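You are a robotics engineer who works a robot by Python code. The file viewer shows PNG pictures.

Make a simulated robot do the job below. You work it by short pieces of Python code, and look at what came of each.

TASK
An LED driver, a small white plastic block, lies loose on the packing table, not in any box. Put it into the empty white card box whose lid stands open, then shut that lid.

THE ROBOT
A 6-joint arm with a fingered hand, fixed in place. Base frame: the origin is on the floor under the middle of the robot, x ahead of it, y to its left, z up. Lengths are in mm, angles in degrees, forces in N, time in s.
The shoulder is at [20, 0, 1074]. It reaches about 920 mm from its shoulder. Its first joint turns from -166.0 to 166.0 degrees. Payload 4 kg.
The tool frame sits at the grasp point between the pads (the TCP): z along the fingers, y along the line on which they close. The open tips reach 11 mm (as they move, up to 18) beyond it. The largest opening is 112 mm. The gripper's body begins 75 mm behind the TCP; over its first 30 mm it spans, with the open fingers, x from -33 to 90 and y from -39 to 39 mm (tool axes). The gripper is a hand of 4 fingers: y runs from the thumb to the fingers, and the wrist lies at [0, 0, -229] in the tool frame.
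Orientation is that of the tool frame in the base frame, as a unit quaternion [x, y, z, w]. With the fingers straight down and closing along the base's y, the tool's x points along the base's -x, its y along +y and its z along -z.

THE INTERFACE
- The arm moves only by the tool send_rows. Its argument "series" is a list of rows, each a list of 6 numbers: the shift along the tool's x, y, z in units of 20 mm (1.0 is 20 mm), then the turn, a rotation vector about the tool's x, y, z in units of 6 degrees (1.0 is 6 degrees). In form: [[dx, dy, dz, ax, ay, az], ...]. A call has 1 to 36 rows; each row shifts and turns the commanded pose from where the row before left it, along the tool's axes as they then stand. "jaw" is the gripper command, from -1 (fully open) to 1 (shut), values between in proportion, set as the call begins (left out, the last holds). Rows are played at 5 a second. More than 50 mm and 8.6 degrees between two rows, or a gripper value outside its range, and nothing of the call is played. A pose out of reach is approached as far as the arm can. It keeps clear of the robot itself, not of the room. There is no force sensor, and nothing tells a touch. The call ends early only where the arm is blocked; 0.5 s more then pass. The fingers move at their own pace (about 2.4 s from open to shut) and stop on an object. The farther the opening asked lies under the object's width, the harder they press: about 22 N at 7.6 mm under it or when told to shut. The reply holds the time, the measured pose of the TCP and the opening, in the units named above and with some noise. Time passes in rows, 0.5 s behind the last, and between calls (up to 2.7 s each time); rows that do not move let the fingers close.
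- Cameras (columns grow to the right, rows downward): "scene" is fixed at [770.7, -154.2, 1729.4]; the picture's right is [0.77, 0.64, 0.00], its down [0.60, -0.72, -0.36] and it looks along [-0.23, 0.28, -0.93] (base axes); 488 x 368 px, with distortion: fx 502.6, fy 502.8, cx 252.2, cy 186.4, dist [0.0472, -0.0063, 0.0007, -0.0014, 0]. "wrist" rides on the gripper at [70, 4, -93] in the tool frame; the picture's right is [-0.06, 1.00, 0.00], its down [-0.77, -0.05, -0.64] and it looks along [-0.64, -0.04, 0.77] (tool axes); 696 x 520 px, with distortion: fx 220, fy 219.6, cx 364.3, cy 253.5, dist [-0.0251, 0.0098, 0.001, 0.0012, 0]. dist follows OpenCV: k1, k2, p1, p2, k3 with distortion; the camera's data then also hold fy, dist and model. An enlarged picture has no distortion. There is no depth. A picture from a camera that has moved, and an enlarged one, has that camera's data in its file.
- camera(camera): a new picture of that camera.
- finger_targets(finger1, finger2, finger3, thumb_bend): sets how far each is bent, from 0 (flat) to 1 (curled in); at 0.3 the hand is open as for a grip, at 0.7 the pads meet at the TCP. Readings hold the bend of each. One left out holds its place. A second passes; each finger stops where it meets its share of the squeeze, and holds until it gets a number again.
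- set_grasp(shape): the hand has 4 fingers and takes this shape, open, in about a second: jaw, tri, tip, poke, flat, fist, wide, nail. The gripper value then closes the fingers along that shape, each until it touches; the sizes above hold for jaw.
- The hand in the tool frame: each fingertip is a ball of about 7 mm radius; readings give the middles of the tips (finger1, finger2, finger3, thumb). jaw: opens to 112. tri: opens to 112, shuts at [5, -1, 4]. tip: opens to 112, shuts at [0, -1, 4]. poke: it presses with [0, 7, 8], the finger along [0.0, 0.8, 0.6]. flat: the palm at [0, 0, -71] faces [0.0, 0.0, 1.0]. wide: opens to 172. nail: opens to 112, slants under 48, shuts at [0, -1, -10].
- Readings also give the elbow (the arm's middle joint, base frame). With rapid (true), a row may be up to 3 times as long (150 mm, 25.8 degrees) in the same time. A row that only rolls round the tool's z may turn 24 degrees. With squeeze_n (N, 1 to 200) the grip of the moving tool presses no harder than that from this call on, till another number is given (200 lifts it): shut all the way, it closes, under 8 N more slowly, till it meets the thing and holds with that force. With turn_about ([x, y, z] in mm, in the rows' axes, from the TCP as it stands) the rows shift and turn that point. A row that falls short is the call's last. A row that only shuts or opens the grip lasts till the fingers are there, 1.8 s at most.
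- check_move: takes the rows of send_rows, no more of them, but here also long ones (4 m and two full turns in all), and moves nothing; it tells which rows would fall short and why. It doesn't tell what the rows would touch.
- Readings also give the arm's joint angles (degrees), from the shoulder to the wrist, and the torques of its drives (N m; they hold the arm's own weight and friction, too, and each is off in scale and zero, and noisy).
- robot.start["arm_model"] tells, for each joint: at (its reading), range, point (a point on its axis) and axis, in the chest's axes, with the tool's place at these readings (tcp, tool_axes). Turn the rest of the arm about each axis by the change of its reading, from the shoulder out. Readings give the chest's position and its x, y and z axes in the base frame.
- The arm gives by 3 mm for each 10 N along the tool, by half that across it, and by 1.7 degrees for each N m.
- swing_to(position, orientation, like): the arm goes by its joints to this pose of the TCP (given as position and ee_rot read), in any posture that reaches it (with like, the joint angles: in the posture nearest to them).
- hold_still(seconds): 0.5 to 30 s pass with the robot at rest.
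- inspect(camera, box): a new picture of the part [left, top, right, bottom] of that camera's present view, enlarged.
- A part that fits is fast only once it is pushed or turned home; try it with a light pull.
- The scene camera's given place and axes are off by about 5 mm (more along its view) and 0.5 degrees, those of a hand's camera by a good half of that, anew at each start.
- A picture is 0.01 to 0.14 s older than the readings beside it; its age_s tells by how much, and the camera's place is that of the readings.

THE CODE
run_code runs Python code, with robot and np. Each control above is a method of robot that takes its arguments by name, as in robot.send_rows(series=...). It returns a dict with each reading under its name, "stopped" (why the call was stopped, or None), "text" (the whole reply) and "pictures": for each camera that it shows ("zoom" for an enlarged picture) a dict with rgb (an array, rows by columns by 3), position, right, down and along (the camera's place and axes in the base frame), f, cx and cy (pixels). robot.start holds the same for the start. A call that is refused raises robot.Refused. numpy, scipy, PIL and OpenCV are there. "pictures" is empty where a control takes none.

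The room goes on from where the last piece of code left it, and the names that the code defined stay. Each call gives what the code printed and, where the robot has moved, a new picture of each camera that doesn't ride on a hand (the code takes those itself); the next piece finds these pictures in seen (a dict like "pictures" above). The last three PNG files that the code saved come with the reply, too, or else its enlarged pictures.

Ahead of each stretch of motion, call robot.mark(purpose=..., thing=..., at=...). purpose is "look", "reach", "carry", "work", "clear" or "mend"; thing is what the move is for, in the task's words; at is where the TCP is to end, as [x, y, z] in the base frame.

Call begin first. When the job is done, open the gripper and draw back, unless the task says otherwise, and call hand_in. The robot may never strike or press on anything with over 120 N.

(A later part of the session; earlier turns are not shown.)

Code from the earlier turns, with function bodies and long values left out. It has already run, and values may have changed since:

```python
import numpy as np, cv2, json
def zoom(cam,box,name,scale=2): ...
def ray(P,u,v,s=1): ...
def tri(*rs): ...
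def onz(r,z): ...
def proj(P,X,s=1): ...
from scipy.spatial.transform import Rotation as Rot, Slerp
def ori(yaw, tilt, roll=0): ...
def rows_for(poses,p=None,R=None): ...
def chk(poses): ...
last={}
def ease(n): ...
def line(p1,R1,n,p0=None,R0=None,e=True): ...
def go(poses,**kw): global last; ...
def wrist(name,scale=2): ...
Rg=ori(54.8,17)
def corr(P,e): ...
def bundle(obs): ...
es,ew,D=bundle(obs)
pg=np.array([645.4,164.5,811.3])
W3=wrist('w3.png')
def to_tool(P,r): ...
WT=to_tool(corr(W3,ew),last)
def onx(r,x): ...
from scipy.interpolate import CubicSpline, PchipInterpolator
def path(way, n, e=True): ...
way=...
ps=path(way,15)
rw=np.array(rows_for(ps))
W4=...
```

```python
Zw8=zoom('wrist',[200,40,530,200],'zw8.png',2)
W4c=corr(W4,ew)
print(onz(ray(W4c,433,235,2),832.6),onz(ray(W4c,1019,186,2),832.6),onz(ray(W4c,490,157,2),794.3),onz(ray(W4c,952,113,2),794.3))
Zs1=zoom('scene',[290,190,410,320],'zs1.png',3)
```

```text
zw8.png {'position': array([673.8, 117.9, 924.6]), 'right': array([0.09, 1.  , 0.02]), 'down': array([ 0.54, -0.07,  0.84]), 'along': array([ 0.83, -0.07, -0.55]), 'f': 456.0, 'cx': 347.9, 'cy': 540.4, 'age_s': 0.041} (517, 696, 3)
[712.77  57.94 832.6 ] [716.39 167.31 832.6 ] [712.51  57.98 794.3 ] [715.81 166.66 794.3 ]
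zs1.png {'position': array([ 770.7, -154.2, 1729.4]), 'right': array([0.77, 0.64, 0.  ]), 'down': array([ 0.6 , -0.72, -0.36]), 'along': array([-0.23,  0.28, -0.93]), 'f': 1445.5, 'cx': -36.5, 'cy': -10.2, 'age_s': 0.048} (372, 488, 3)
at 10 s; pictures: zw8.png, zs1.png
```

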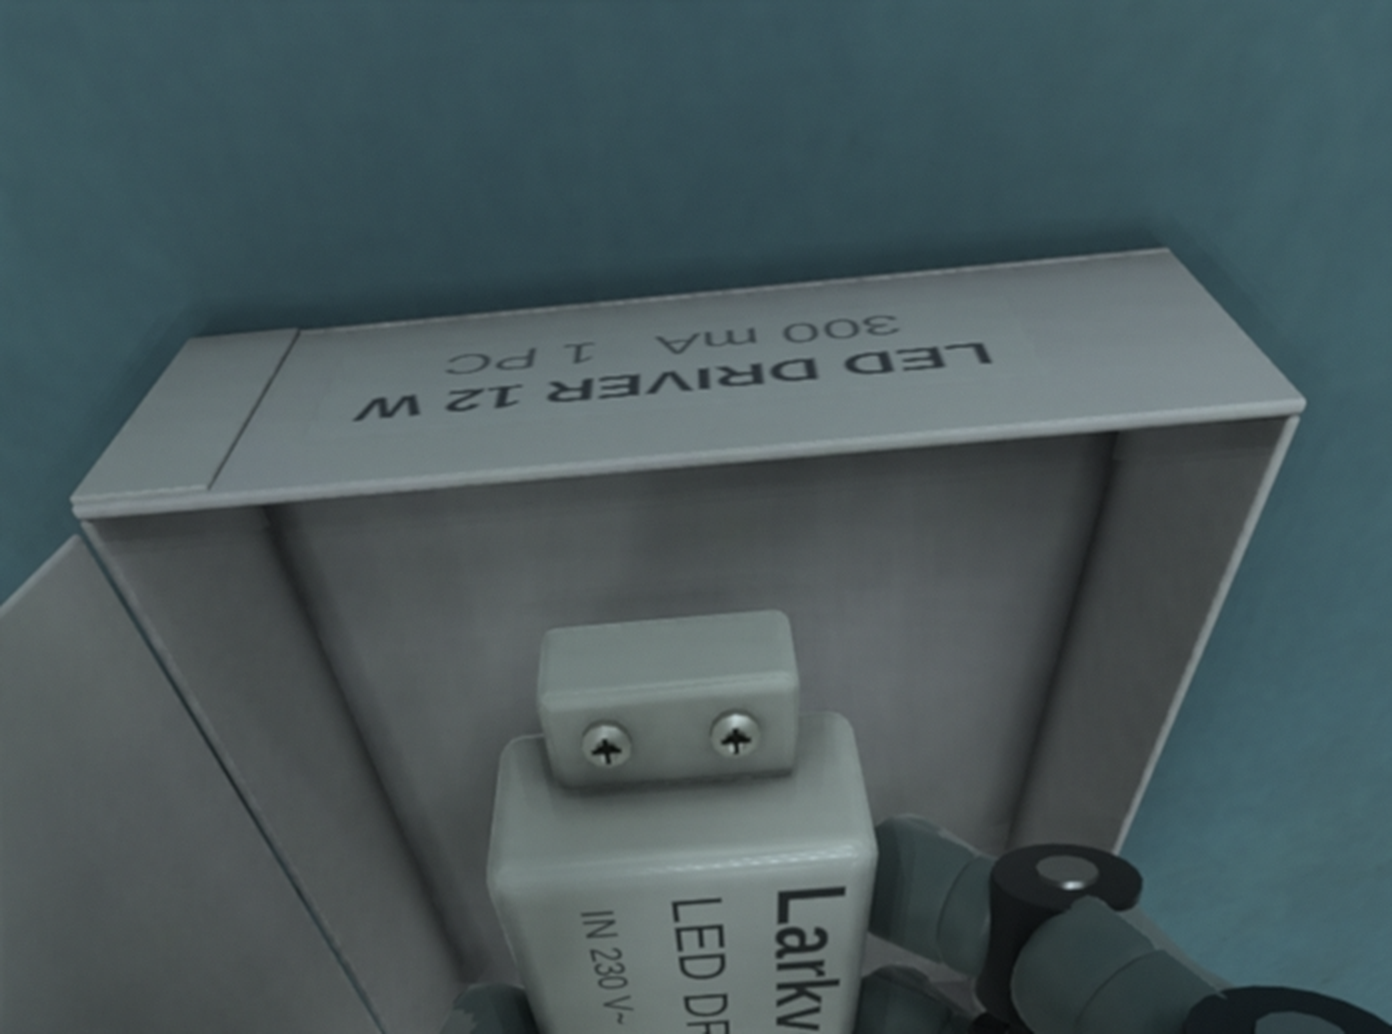

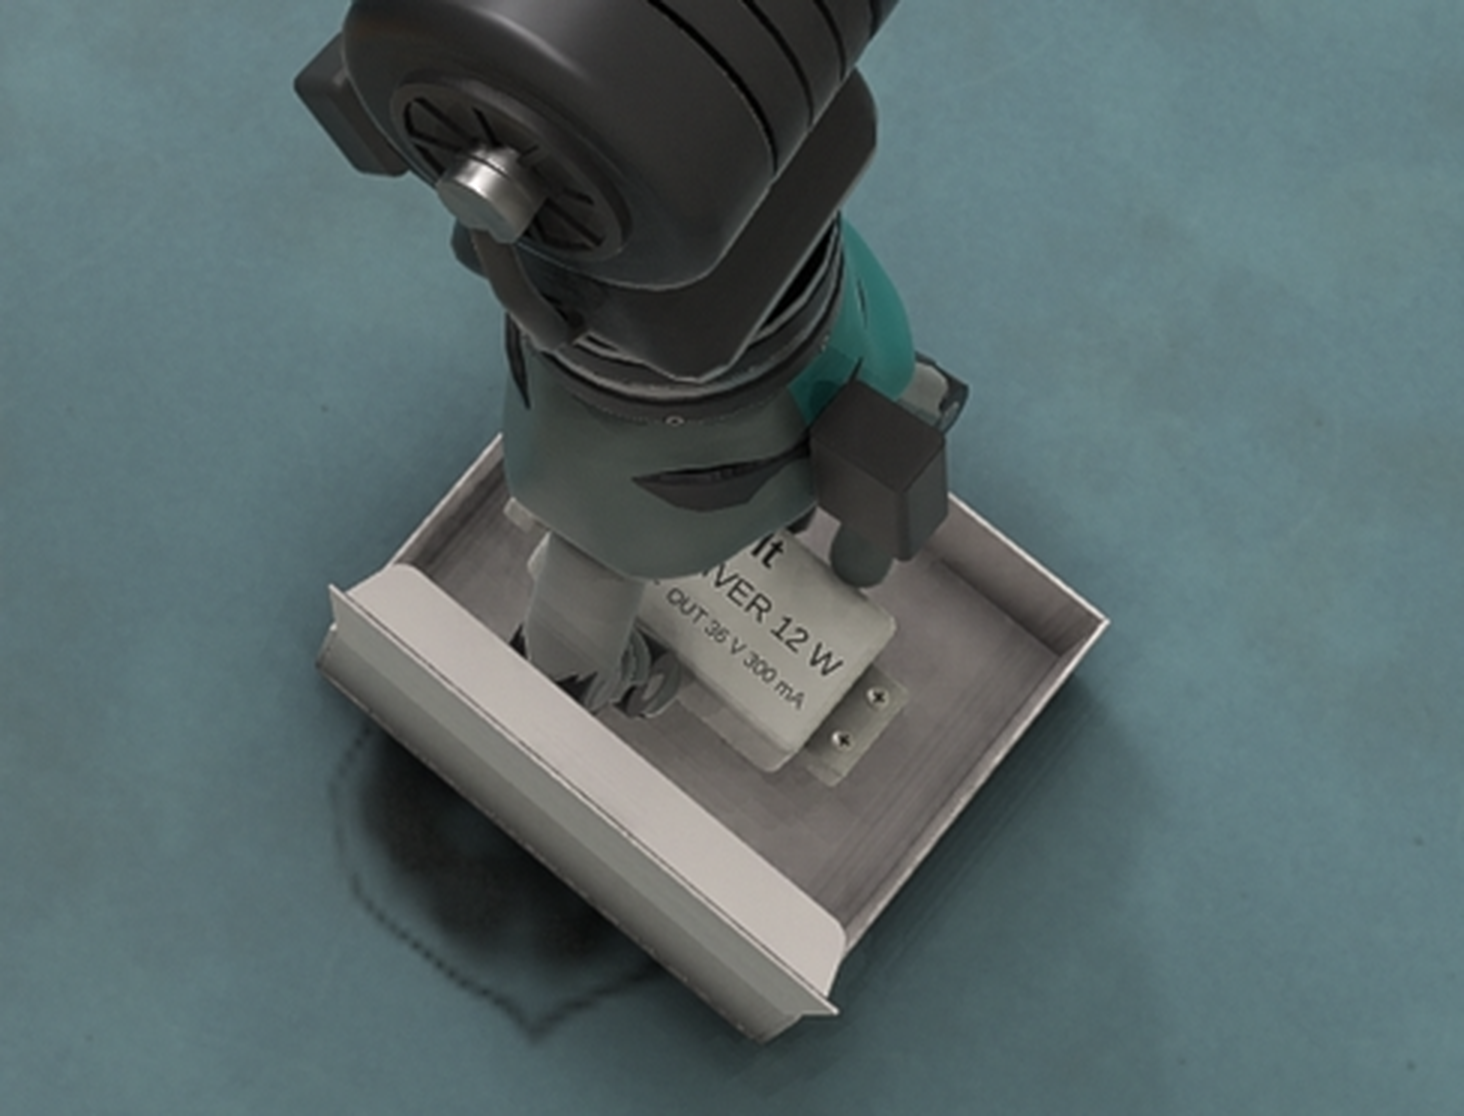

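```python
Rp=ori(-1.7,17)
pp=np.array([769,113.3,812.4])
robot.mark(purpose='carry',thing='LED driver',at=[float(x) for x in pp])
go(line(pp,Rp,6))
W5=wrist('w5.png')
```

```text
clock: 11.4
position: [769.0, 112.7, 815.1]
ee_rot: [0.016, 0.989, -0.001, 0.149]
finger_gap: 31.8
shape: jaw
bend: [0.6, 0.6, 0.6, 0.57]
fingertips: [[19.8, 20.8, 4.9], [0.0, 20.8, 4.1], [-18.7, 21.5, 4.6], [-0.1, -26.0, 2.6]]
joint angles: [-10.3, 84.5, 0.0, 20.1, 6.6, 58.5, -83.9]
joint torques: [0.22, -28.48, -0.16, -5.67, -0.05, -0.05, 0.08]
elbow: [402.6, 71.0, 1074.9]
joints allow a turn about the tool's z of: [250.0, -90.0]
chest position: [0.5, -0.8, 1073.8]
chest axes: [[1.0, 0.0, 0.0002], [0.0, 1.0, 0.0], [-0.0002, 0.0, 1.0]]
err [ 0.  -0.6  2.7] [ 0.16 -0.14 -0.13]
tips [[752.2  134.08 804.64]
 [770.87 133.46 811.24]
 [788.9  133.57 816.27]
 [769.03  86.69 812.57]]
at 11 s; pictures: scene, w5.png
```

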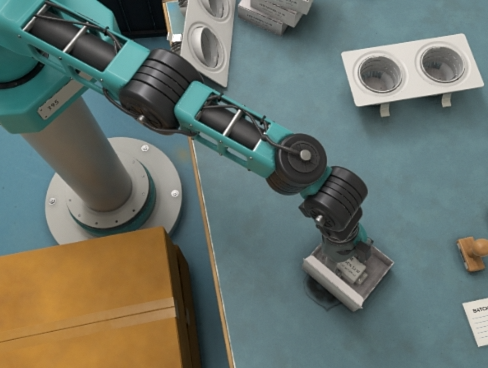

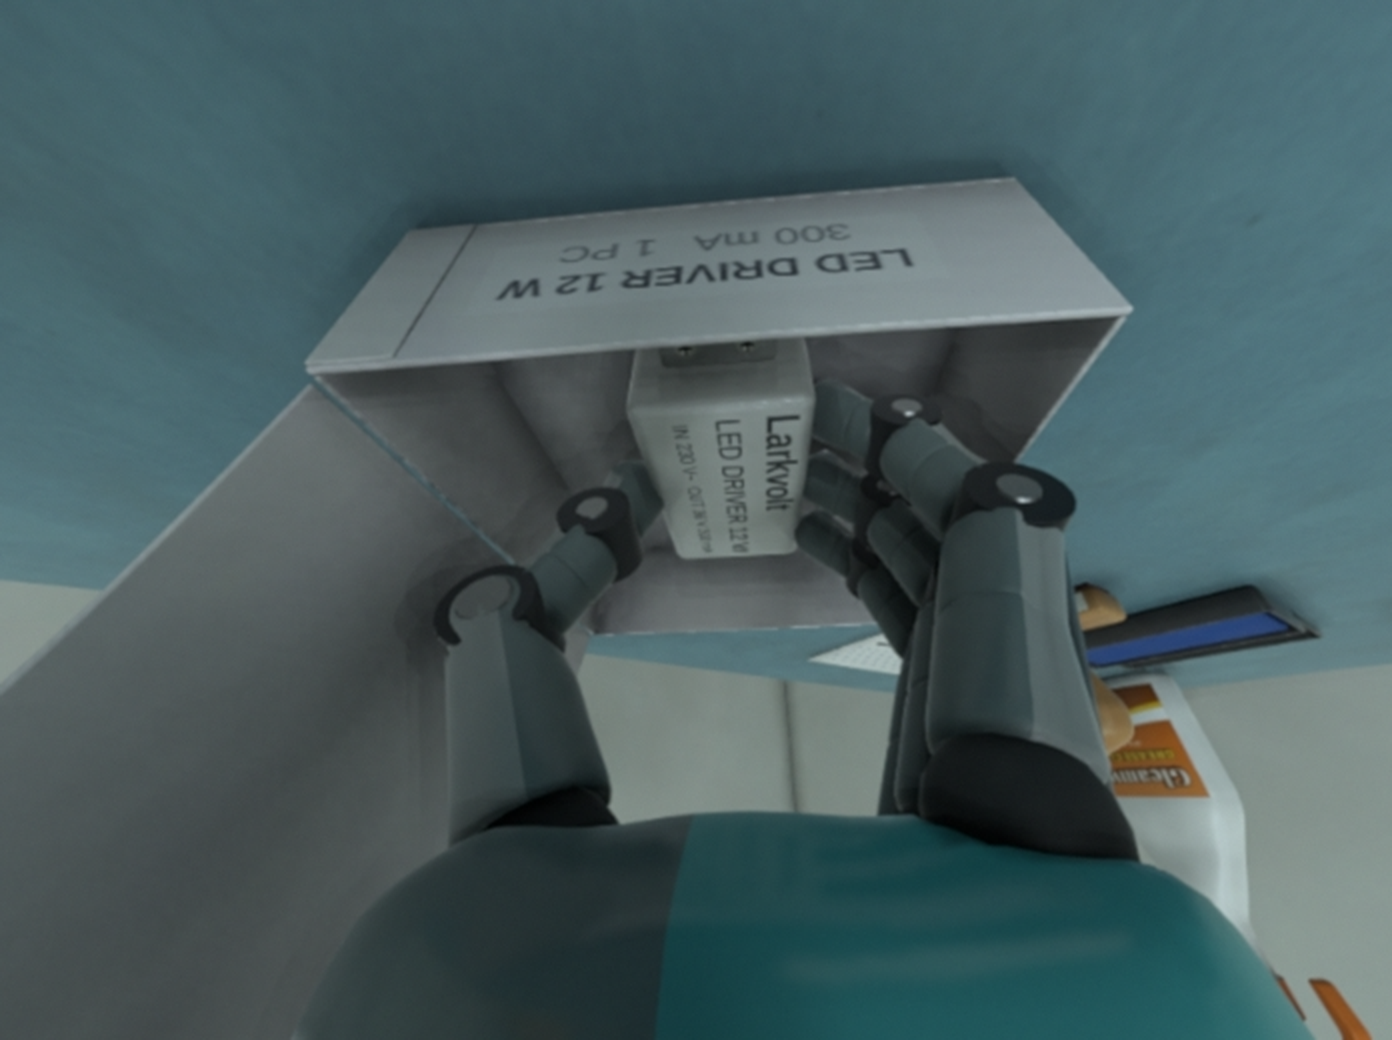

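```python
up=np.array([766,114,885.])
ps=[(np.array([769,113.3,813.5]),Rp)]*3+path([((769,113.3,813.5),(-1.7,17,0)),((769,113.5,845),(-1.7,17.5,0)),(up,(-1.7,19,0))],6)
robot.mark(purpose='clear',thing='LED driver',at=[float(x) for x in up])
go(ps,jaw=0.16)
W6=wrist('w6.png')
Zs2=zoom('scene',[290,190,410,320],'zs2.png',3)
```

```text
clock: 13.6
position: [763.9, 114.6, 886.8]
ee_rot: [0.016, 0.986, -0.002, 0.164]
finger_gap: 46.8
shape: jaw
bend: [0.53, 0.53, 0.53, 0.54]
fingertips: [[19.1, 30.2, 4.2], [-0.1, 30.3, 3.9], [-18.4, 29.4, 4.4], [-0.5, -31.4, 3.3]]
joint angles: [-10.6, 72.6, 0.0, 34.5, 6.7, 54.3, -83.6]
joint torques: [0.08, -32.25, 0.06, -7.56, 0.01, -0.17, 0.02]
elbow: [393.5, 69.5, 1155.4]
joints allow a turn about the tool's z of: [250.0, -90.0]
chest position: [0.7, -0.8, 1073.8]
chest axes: [[1.0, 0.0, 0.0], [0.0, 1.0, 0.0], [0.0, 0.0, 1.0]]
err [-2.1  0.6  1.8] [ 0.08  0.11 -0.15]
tips [[748.17 145.34 876.68]
 [766.23 144.85 883.18]
 [783.67 143.38 888.63]
 [764.43  83.17 883.8 ]]
zs2.png {'position': array([ 770.7, -154.2, 1729.4]), 'right': array([0.77, 0.64, 0.  ]), 'down': array([ 0.6 , -0.72, -0.36]), 'along': array([-0.23,  0.28, -0.93]), 'f': 1445.5, 'cx': -36.5, 'cy': -10.2, 'age_s': 0.044} (372, 488, 3)
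at 14 s; pictures: scene, w6.png, zs2.png
```

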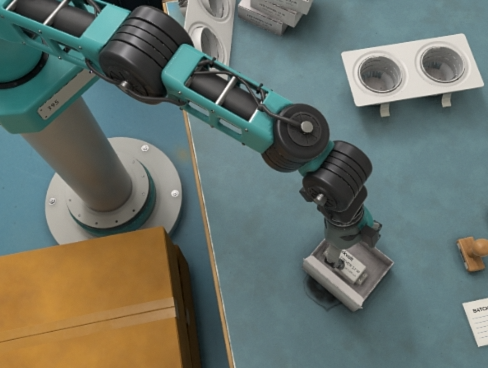

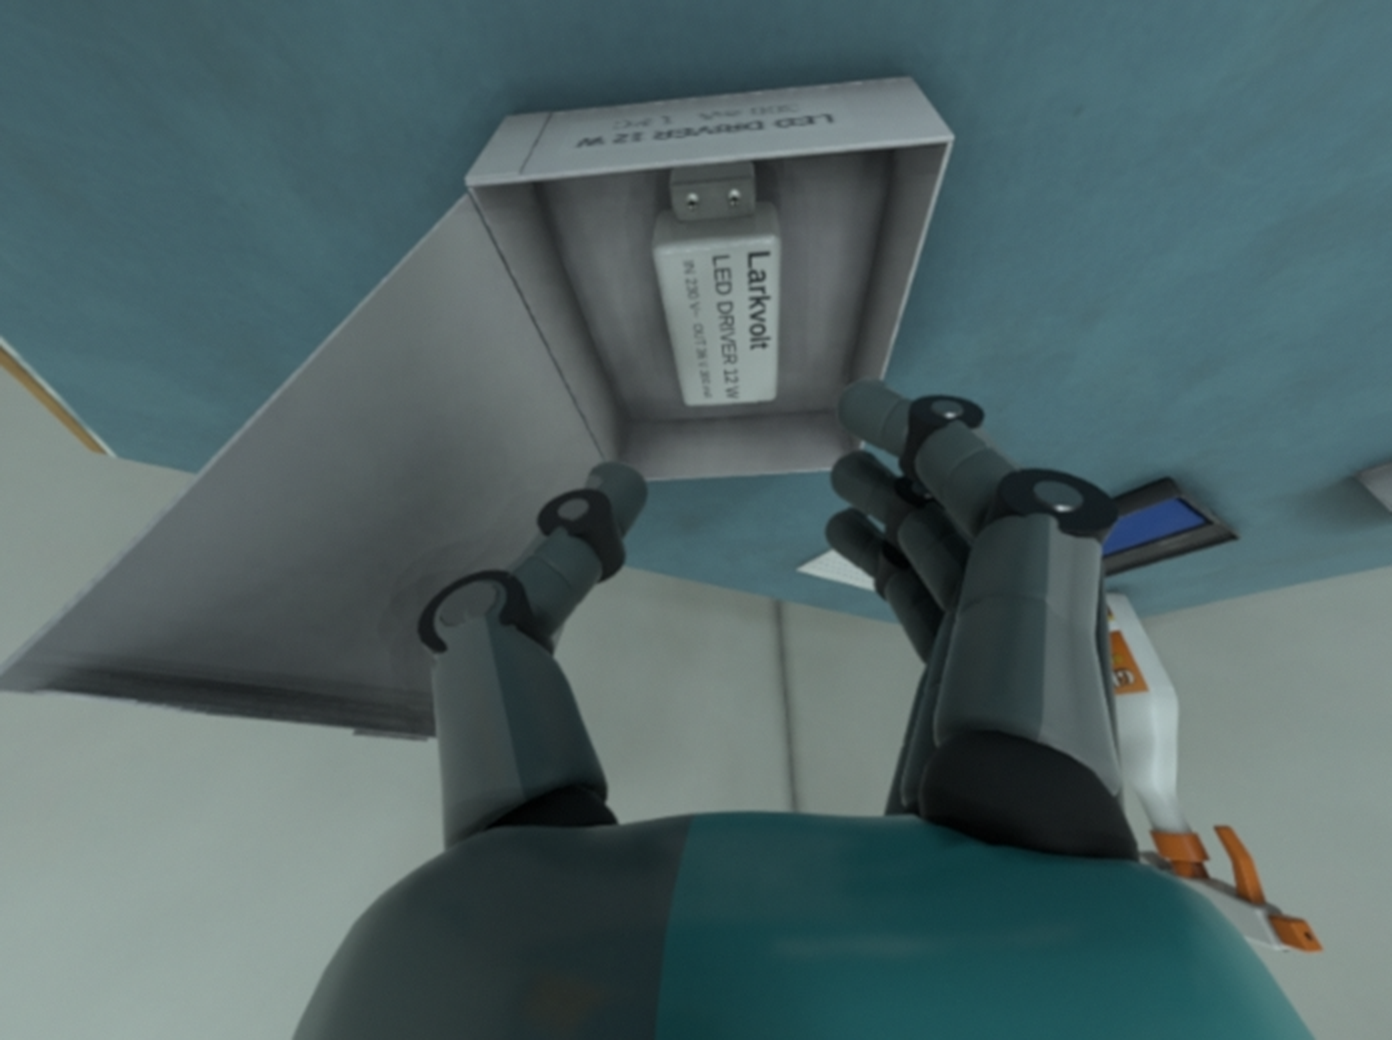

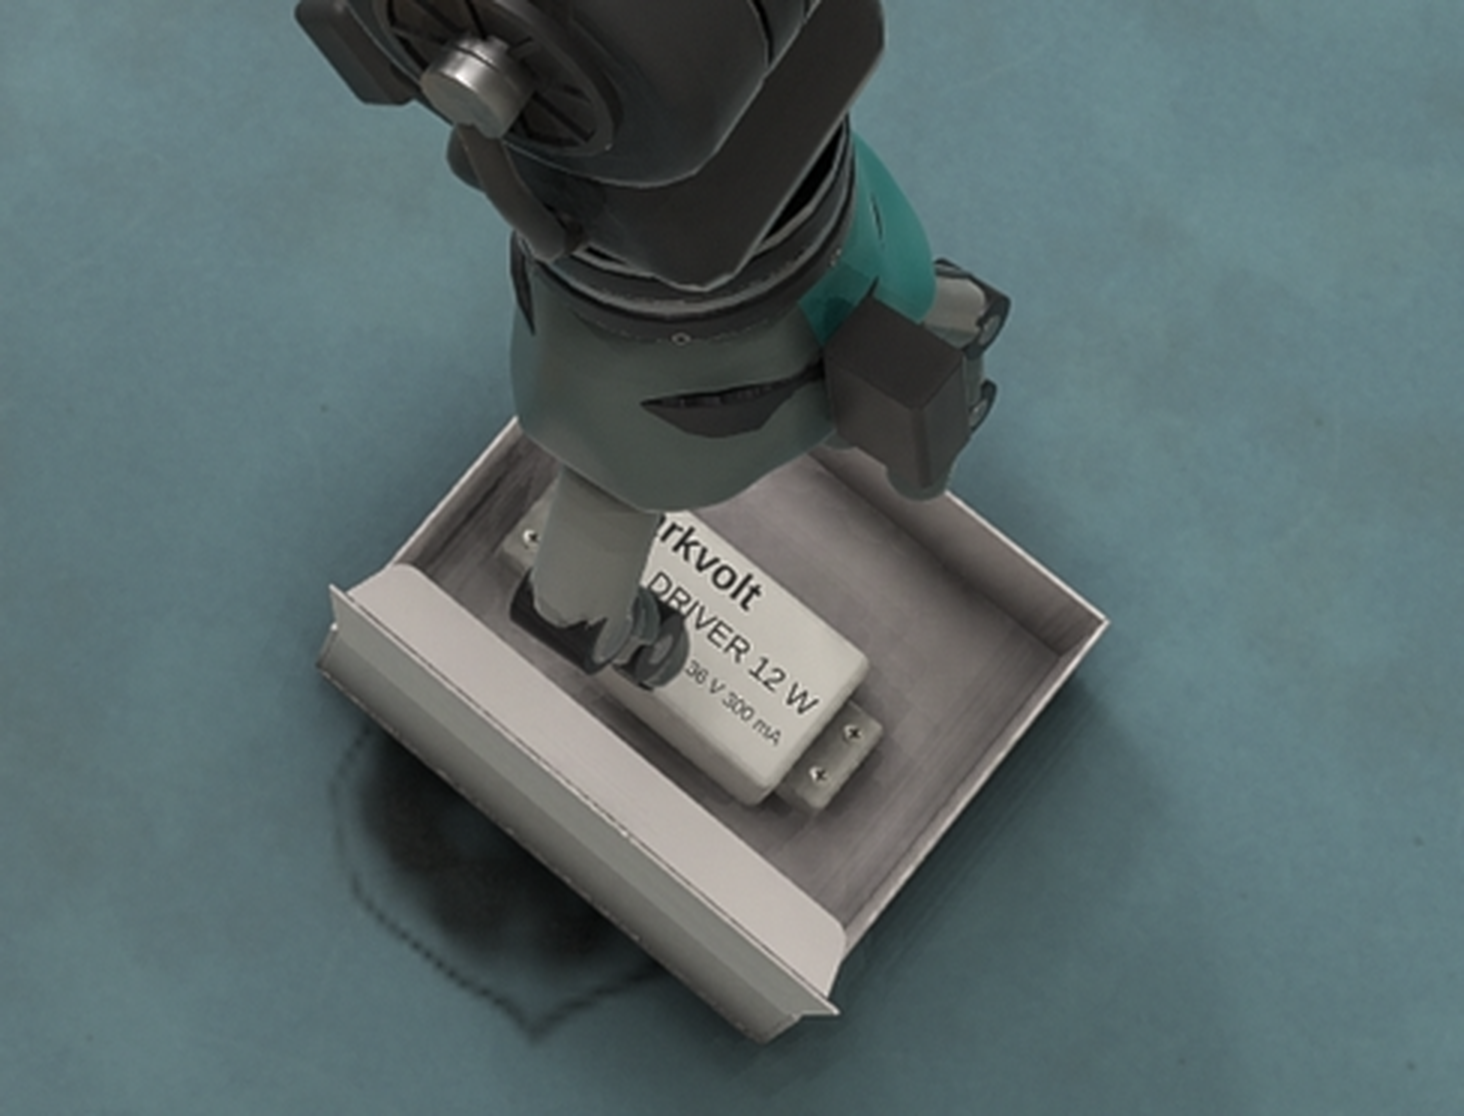

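```python
way=[(up,(-1.7,19,0)),((766,112,925),(-1.7,21.5,0)),((766,98,956),(-1.7,24,0)),((767,75,965),(-1.7,24,0)),((769,57,955),(-1.7,24,0)),((771,56,927),(-1.7,24,0))]
ps=path(way,12)
hy,hz,hx=56.5,833.3,772.5
Rl=ori(-1.7,24)
thumb=np.array([-0.3,-31.4,3.3])
Rz=Rot.from_euler('z',-1.7,degrees=True).as_matrix()
def lidpose(a,r=92,off=7.6,R=None):
    R=Rl if R is None else R
    a=np.radians(a)
    c=np.array([hx,hy,hz])+Rz@np.array([0,r*np.cos(a)-off*np.sin(a),r*np.sin(a)+off*np.cos(a)])
    return c-R@thumb,R
for a in (105,100,60,12,0): print(a,lidpose(a)[0])
chk(ps+[lidpose(a) for a in (100,80,60,40,20,0)])
robot.mark(purpose='reach',thing='lid of the white card box',at=[771,56,927])
go(ps)
W7=wrist('w7.png')
Zs3=zoom('scene',[280,190,410,330],'zs3.png',3)
```

```text
105 [770.89  56.8  923.09]
100 [771.12  64.48 925.48]
60 [772.99 127.33 919.67]
12 [774.44 176.3  862.75]
0 [774.55 179.89 843.79]
every row is in reach
fingertips at the last pose, as now bent (base frame): [[759.0, 210.0, 833.0], [777.0, 210.0, 841.0], [794.0, 209.0, 849.0], [774.0, 148.0, 842.0]]
clock: 16.2
position: [770.0, 55.4, 926.9]
ee_rot: [0.016, 0.978, -0.003, 0.206]
finger_gap: 46.8
shape: jaw
bend: [0.53, 0.53, 0.53, 0.54]
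fingertips: [[19.1, 30.2, 4.2], [-0.1, 30.3, 3.9], [-18.4, 29.4, 4.4], [-0.5, -31.4, 3.3]]
joint angles: [-5.5, 64.1, 0.0, 47.1, 4.0, 45.1, -86.1]
joint torques: [-0.71, -31.59, 0.55, -7.47, -0.06, -0.39, 0.09]
elbow: [385.8, 36.3, 1208.2]
joints allow a turn about the tool's z of: [250.0, -80.0]
chest position: [0.7, -0.8, 1073.8]
chest axes: [[1.0, 0.0, 0.0], [0.0, 1.0, 0.0], [0.0, 0.0, 1.0]]
err [-1.  -0.6 -0.1] [ 0.05  0.21 -0.17]
tips [[755.21  86.11 915.37]
 [772.65  85.63 923.39]
 [789.56  84.18 930.32]
 [770.77  23.96 924.06]]
zs3.png {'position': array([ 770.7, -154.2, 1729.4]), 'right': array([0.77, 0.64, 0.  ]), 'down': array([ 0.6 , -0.72, -0.36]), 'along': array([-0.23,  0.28, -0.93]), 'f': 1342.7, 'cx': -3.2, 'cy': -9.5, 'age_s': 0.024} (372, 488, 3)
at 16 s; pictures: scene, w7.png, zs3.png
```

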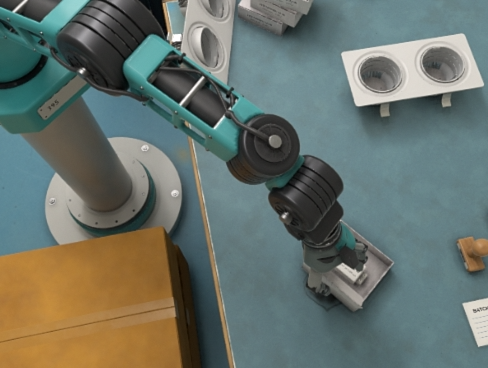

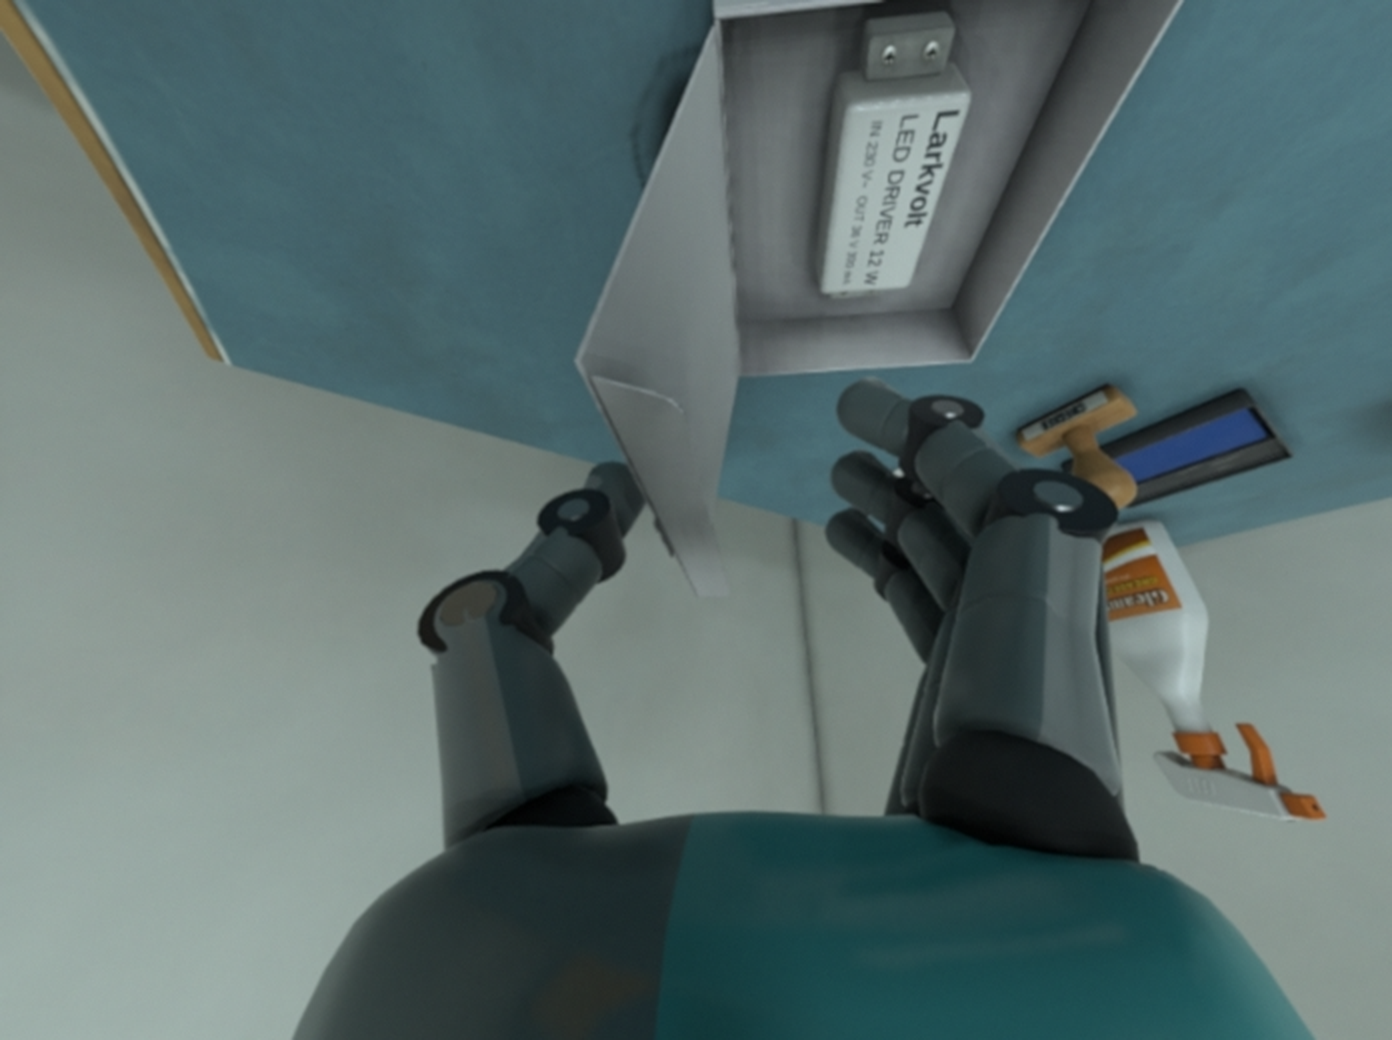

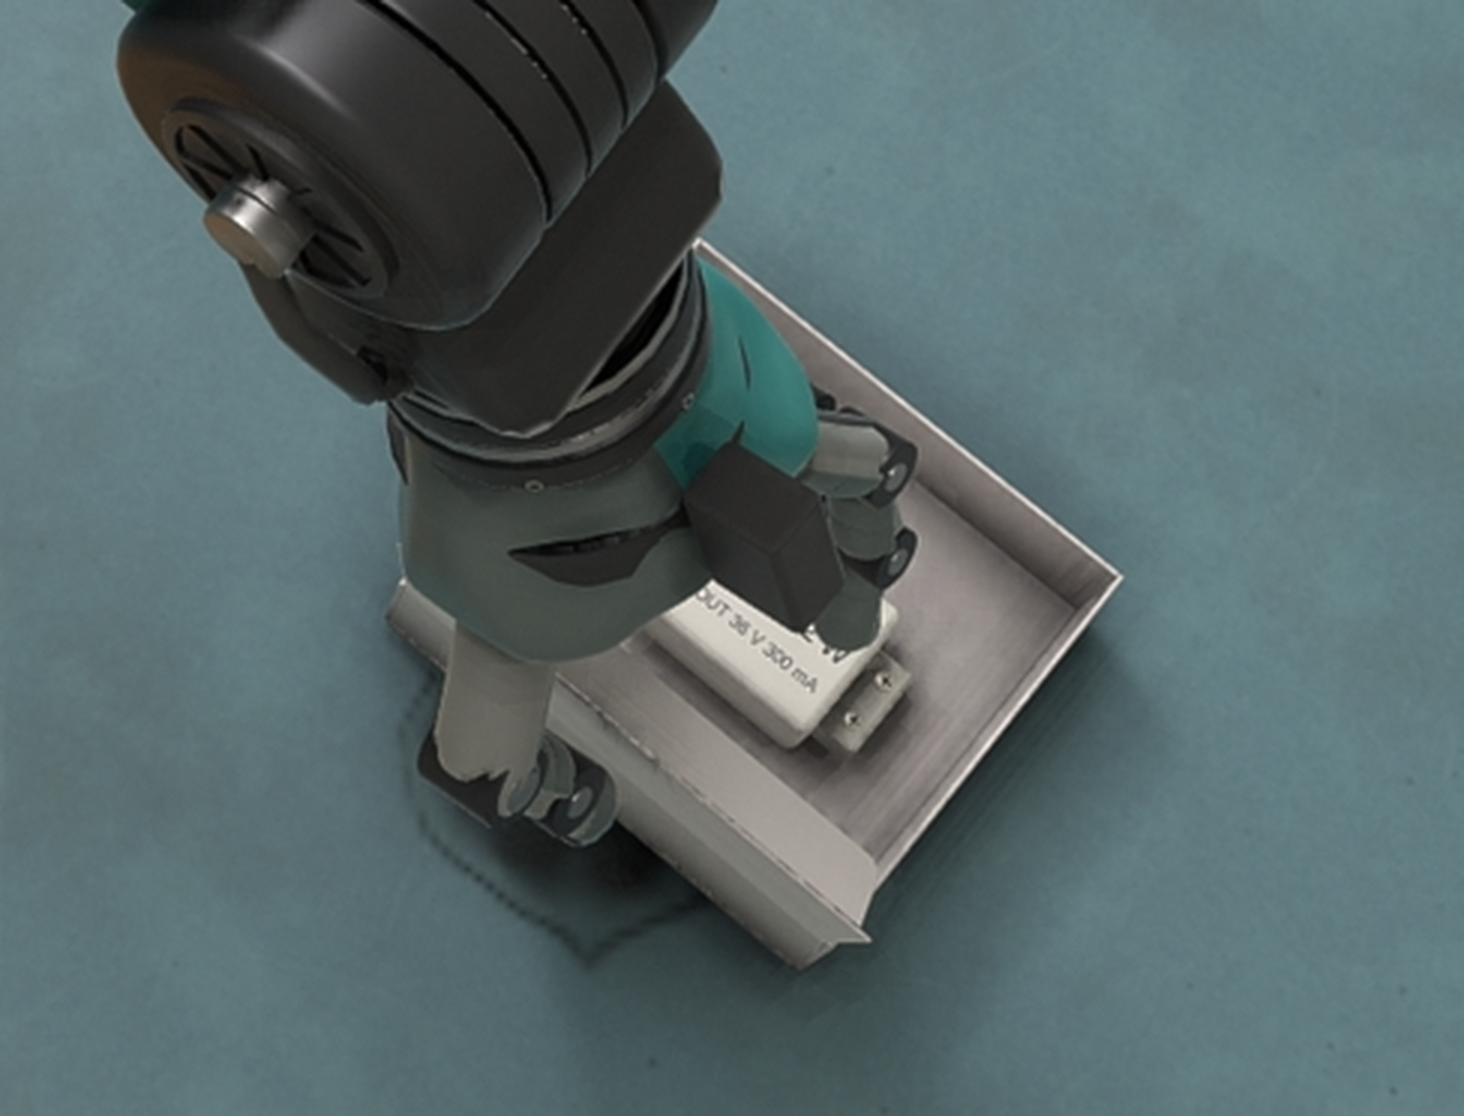

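```python
angs=105+(13-105)*ease(16)
ps=[lidpose(a,r=92+3*max(0,(a-80)/25)) for a in angs]
robot.mark(purpose='work',thing='lid of the white card box',at=[float(x) for x in ps[-1][0]])
go(ps)
W8=wrist('w8.png')
Zw9=zoom('wrist',[270,80,450,330],'zw9.png',2)
Zs4=zoom('scene',[280,190,410,330],'zs4.png',3)
```

```text
clock: 19.7
position: [772.7, 176.2, 865.5]
ee_rot: [0.016, 0.978, -0.003, 0.206]
finger_gap: 46.8
shape: jaw
bend: [0.53, 0.53, 0.53, 0.54]
fingertips: [[19.1, 30.2, 4.2], [-0.1, 30.3, 3.9], [-18.4, 29.4, 4.4], [-0.5, -31.4, 3.3]]
joint angles: [-16.4, 76.8, 0.0, 30.3, 11.1, 49.7, -81.7]
joint torques: [-0.72, -33.01, 0.2, -7.67, -0.01, -0.19, 0.02]
elbow: [393.4, 105.3, 1127.9]
joints allow a turn about the tool's z of: [250.0, -90.0]
chest position: [0.7, -0.8, 1073.8]
chest axes: [[1.0, 0.0, 0.0], [0.0, 1.0, 0.0], [0.0, 0.0, 1.0]]
err [-1.72  0.37  1.21] [ 0.05  0.21 -0.17]
tips [[757.91 206.91 853.97]
 [775.35 206.43 861.99]
 [792.26 204.98 868.92]
 [773.47 144.76 862.66]]
zw9.png {'position': array([671.9, 182.4, 922.6]), 'right': array([0.09, 1.  , 0.03]), 'down': array([ 0.44, -0.06,  0.9 ]), 'along': array([ 0.89, -0.07, -0.44]), 'f': 447.9, 'cx': 357.4, 'cy': 360.2, 'age_s': 0.046} (517, 696, 3)
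zs4.png {'position': array([ 770.7, -154.2, 1729.4]), 'right': array([0.77, 0.64, 0.  ]), 'down': array([ 0.6 , -0.72, -0.36]), 'along': array([-0.23,  0.28, -0.93]), 'f': 1342.7, 'cx': -3.2, 'cy': -9.5, 'age_s': 0.053} (372, 488, 3)
at 20 s; pictures: scene, w8.png, zw9.png, zs4.png
```

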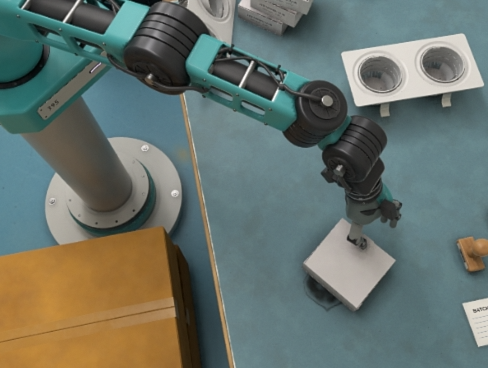

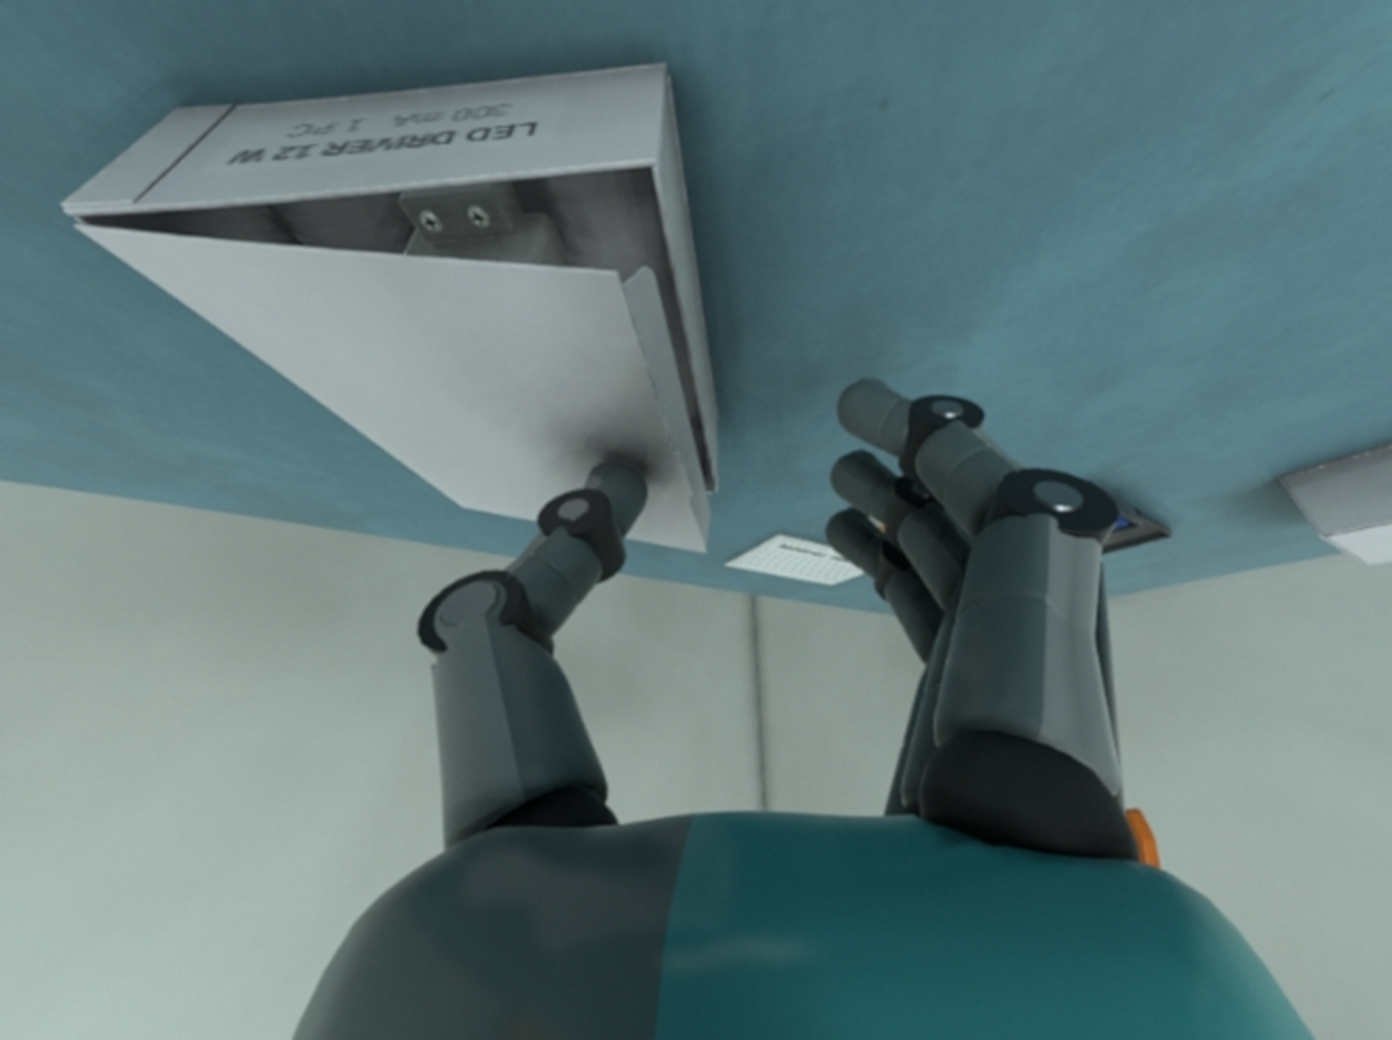

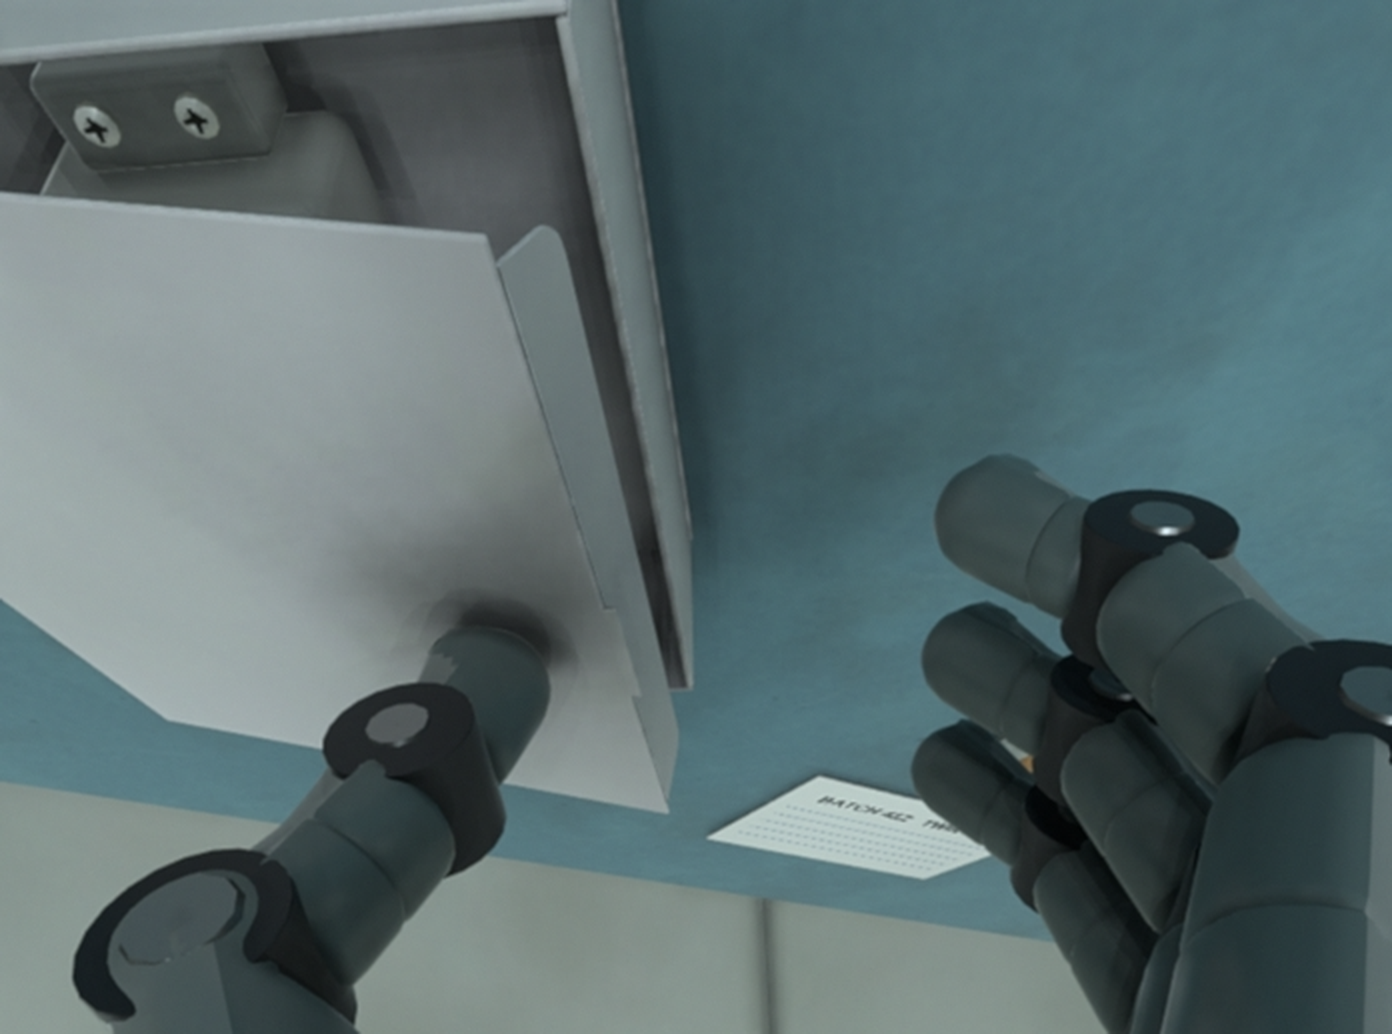

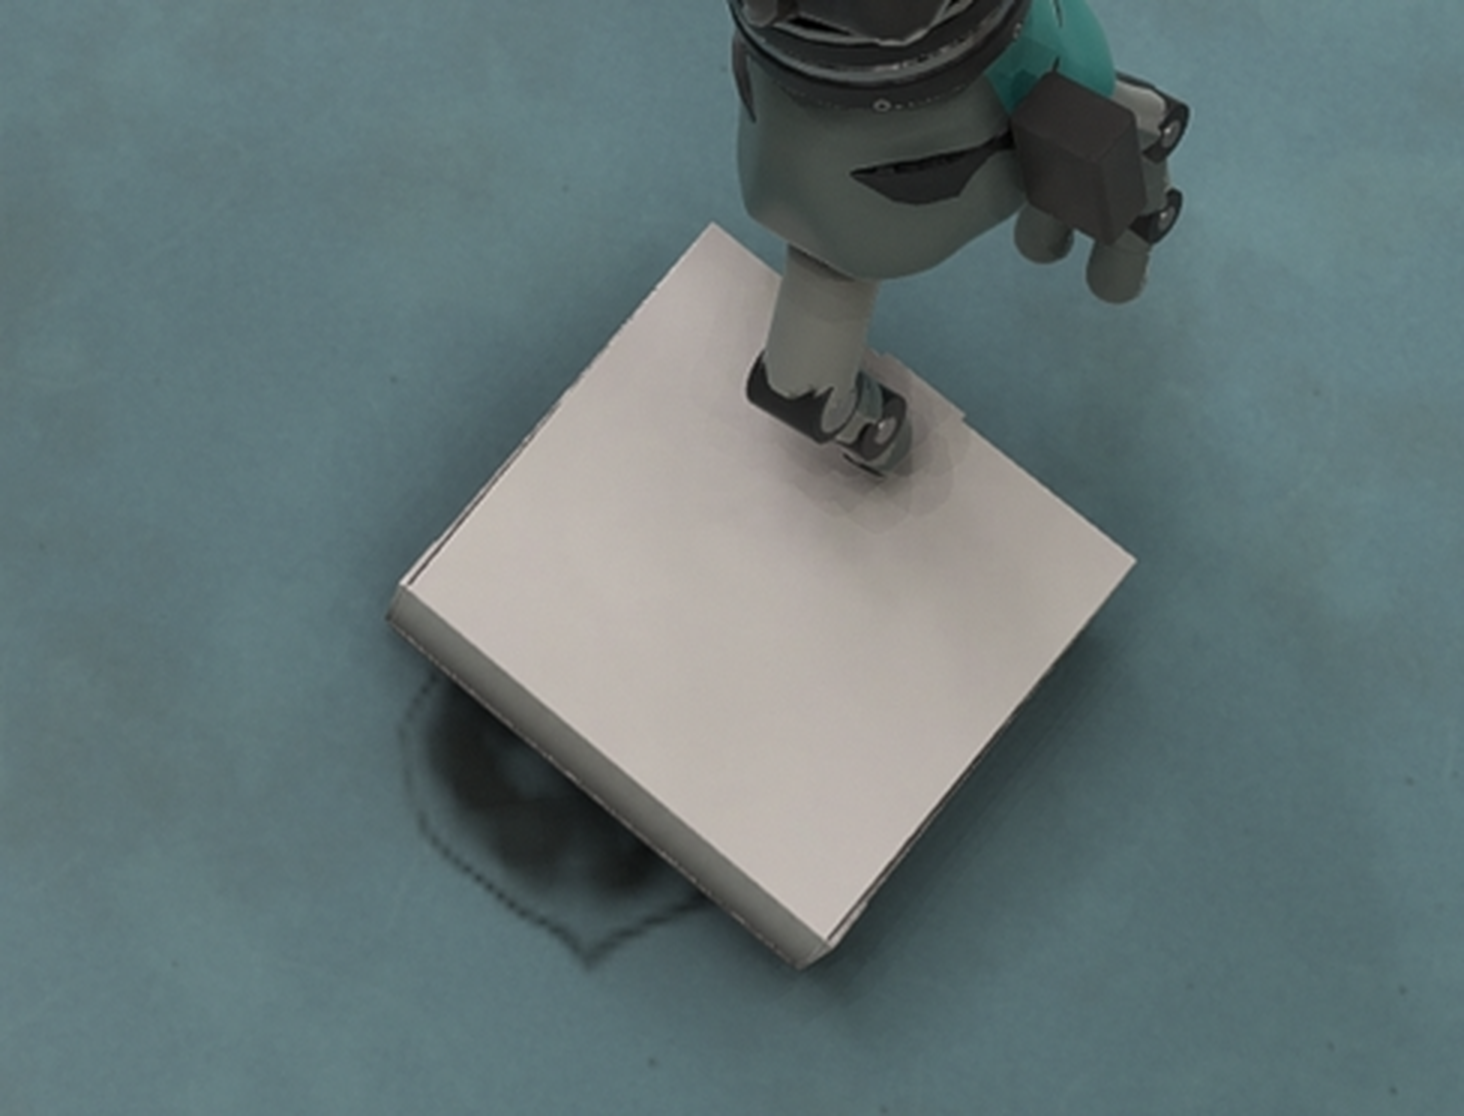

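```python
Zc=corr(Zw9,ew)
def boxf(r):
    o,d=r; return Rz.T@(o-np.array([hx,hy,hz])),Rz.T@d
for k,(uv,x) in {'rimN out':((567,10),-60),'rimN in':((556,18),-59),'rimF':((692,688),61),'lidN':((486,236),-58.7),'lidF':((667,812),58.7),'flapRootN':((498,265),-55.7),'flapTipN':((566,255),-48),'flapTipF':((678,745),48)}.items():
    q=onx(boxf(ray(Zc,*uv,2)),x); print(k,q,np.hypot(q[1],q[2]),np.degrees(np.arctan2(q[2],q[1])))
```

```text
rimN out [-60.   109.03   0.37] 109.03282201348422 0.19320782219554272
rimN in [-59.   107.8   -0.71] 107.80727841163545 -0.3755732679653769
rimF [ 61.   108.93  -0.58] 108.92762379830914 -0.3057858811951069
lidN [-58.7  104.18  27.4 ] 107.71905511853016 14.73498948560277
lidF [ 58.7  104.01  27.21] 107.51347777570206 14.659804490549556
flapRootN [-55.7  104.12  26.49] 107.44075307925927 14.271480326648756
flapTipN [-48.   107.1   15.01] 108.14666209353489 7.977579519505141
flapTipF [ 48.   107.26  18.37] 108.8211847930843 9.718648886867118
at 20 s; pictures: none, as the robot has not moved
```

```python
Zw10=zoom('wrist',[295,70,365,160],'zw10.png',2)
Zw11=zoom('wrist',[325,205,375,280],'zw11.png',2)
```

```text
zw10.png {'position': array([671.9, 182.4, 922.6]), 'right': array([0.09, 1.  , 0.03]), 'down': array([ 0.44, -0.06,  0.9 ]), 'along': array([ 0.89, -0.07, -0.44]), 'f': 1224.9, 'cx': 542.7, 'cy': 1041.3, 'age_s': 0.046} (517, 696, 3)
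zw11.png {'position': array([671.9, 182.4, 922.6]), 'right': array([0.09, 1.  , 0.03]), 'down': array([ 0.44, -0.06,  0.9 ]), 'along': array([ 0.89, -0.07, -0.44]), 'f': 1512.0, 'cx': 446.6, 'cy': 334.7, 'age_s': 0.046} (517, 696, 3)
at 20 s; pictures: zw10.png, zw11.png
```

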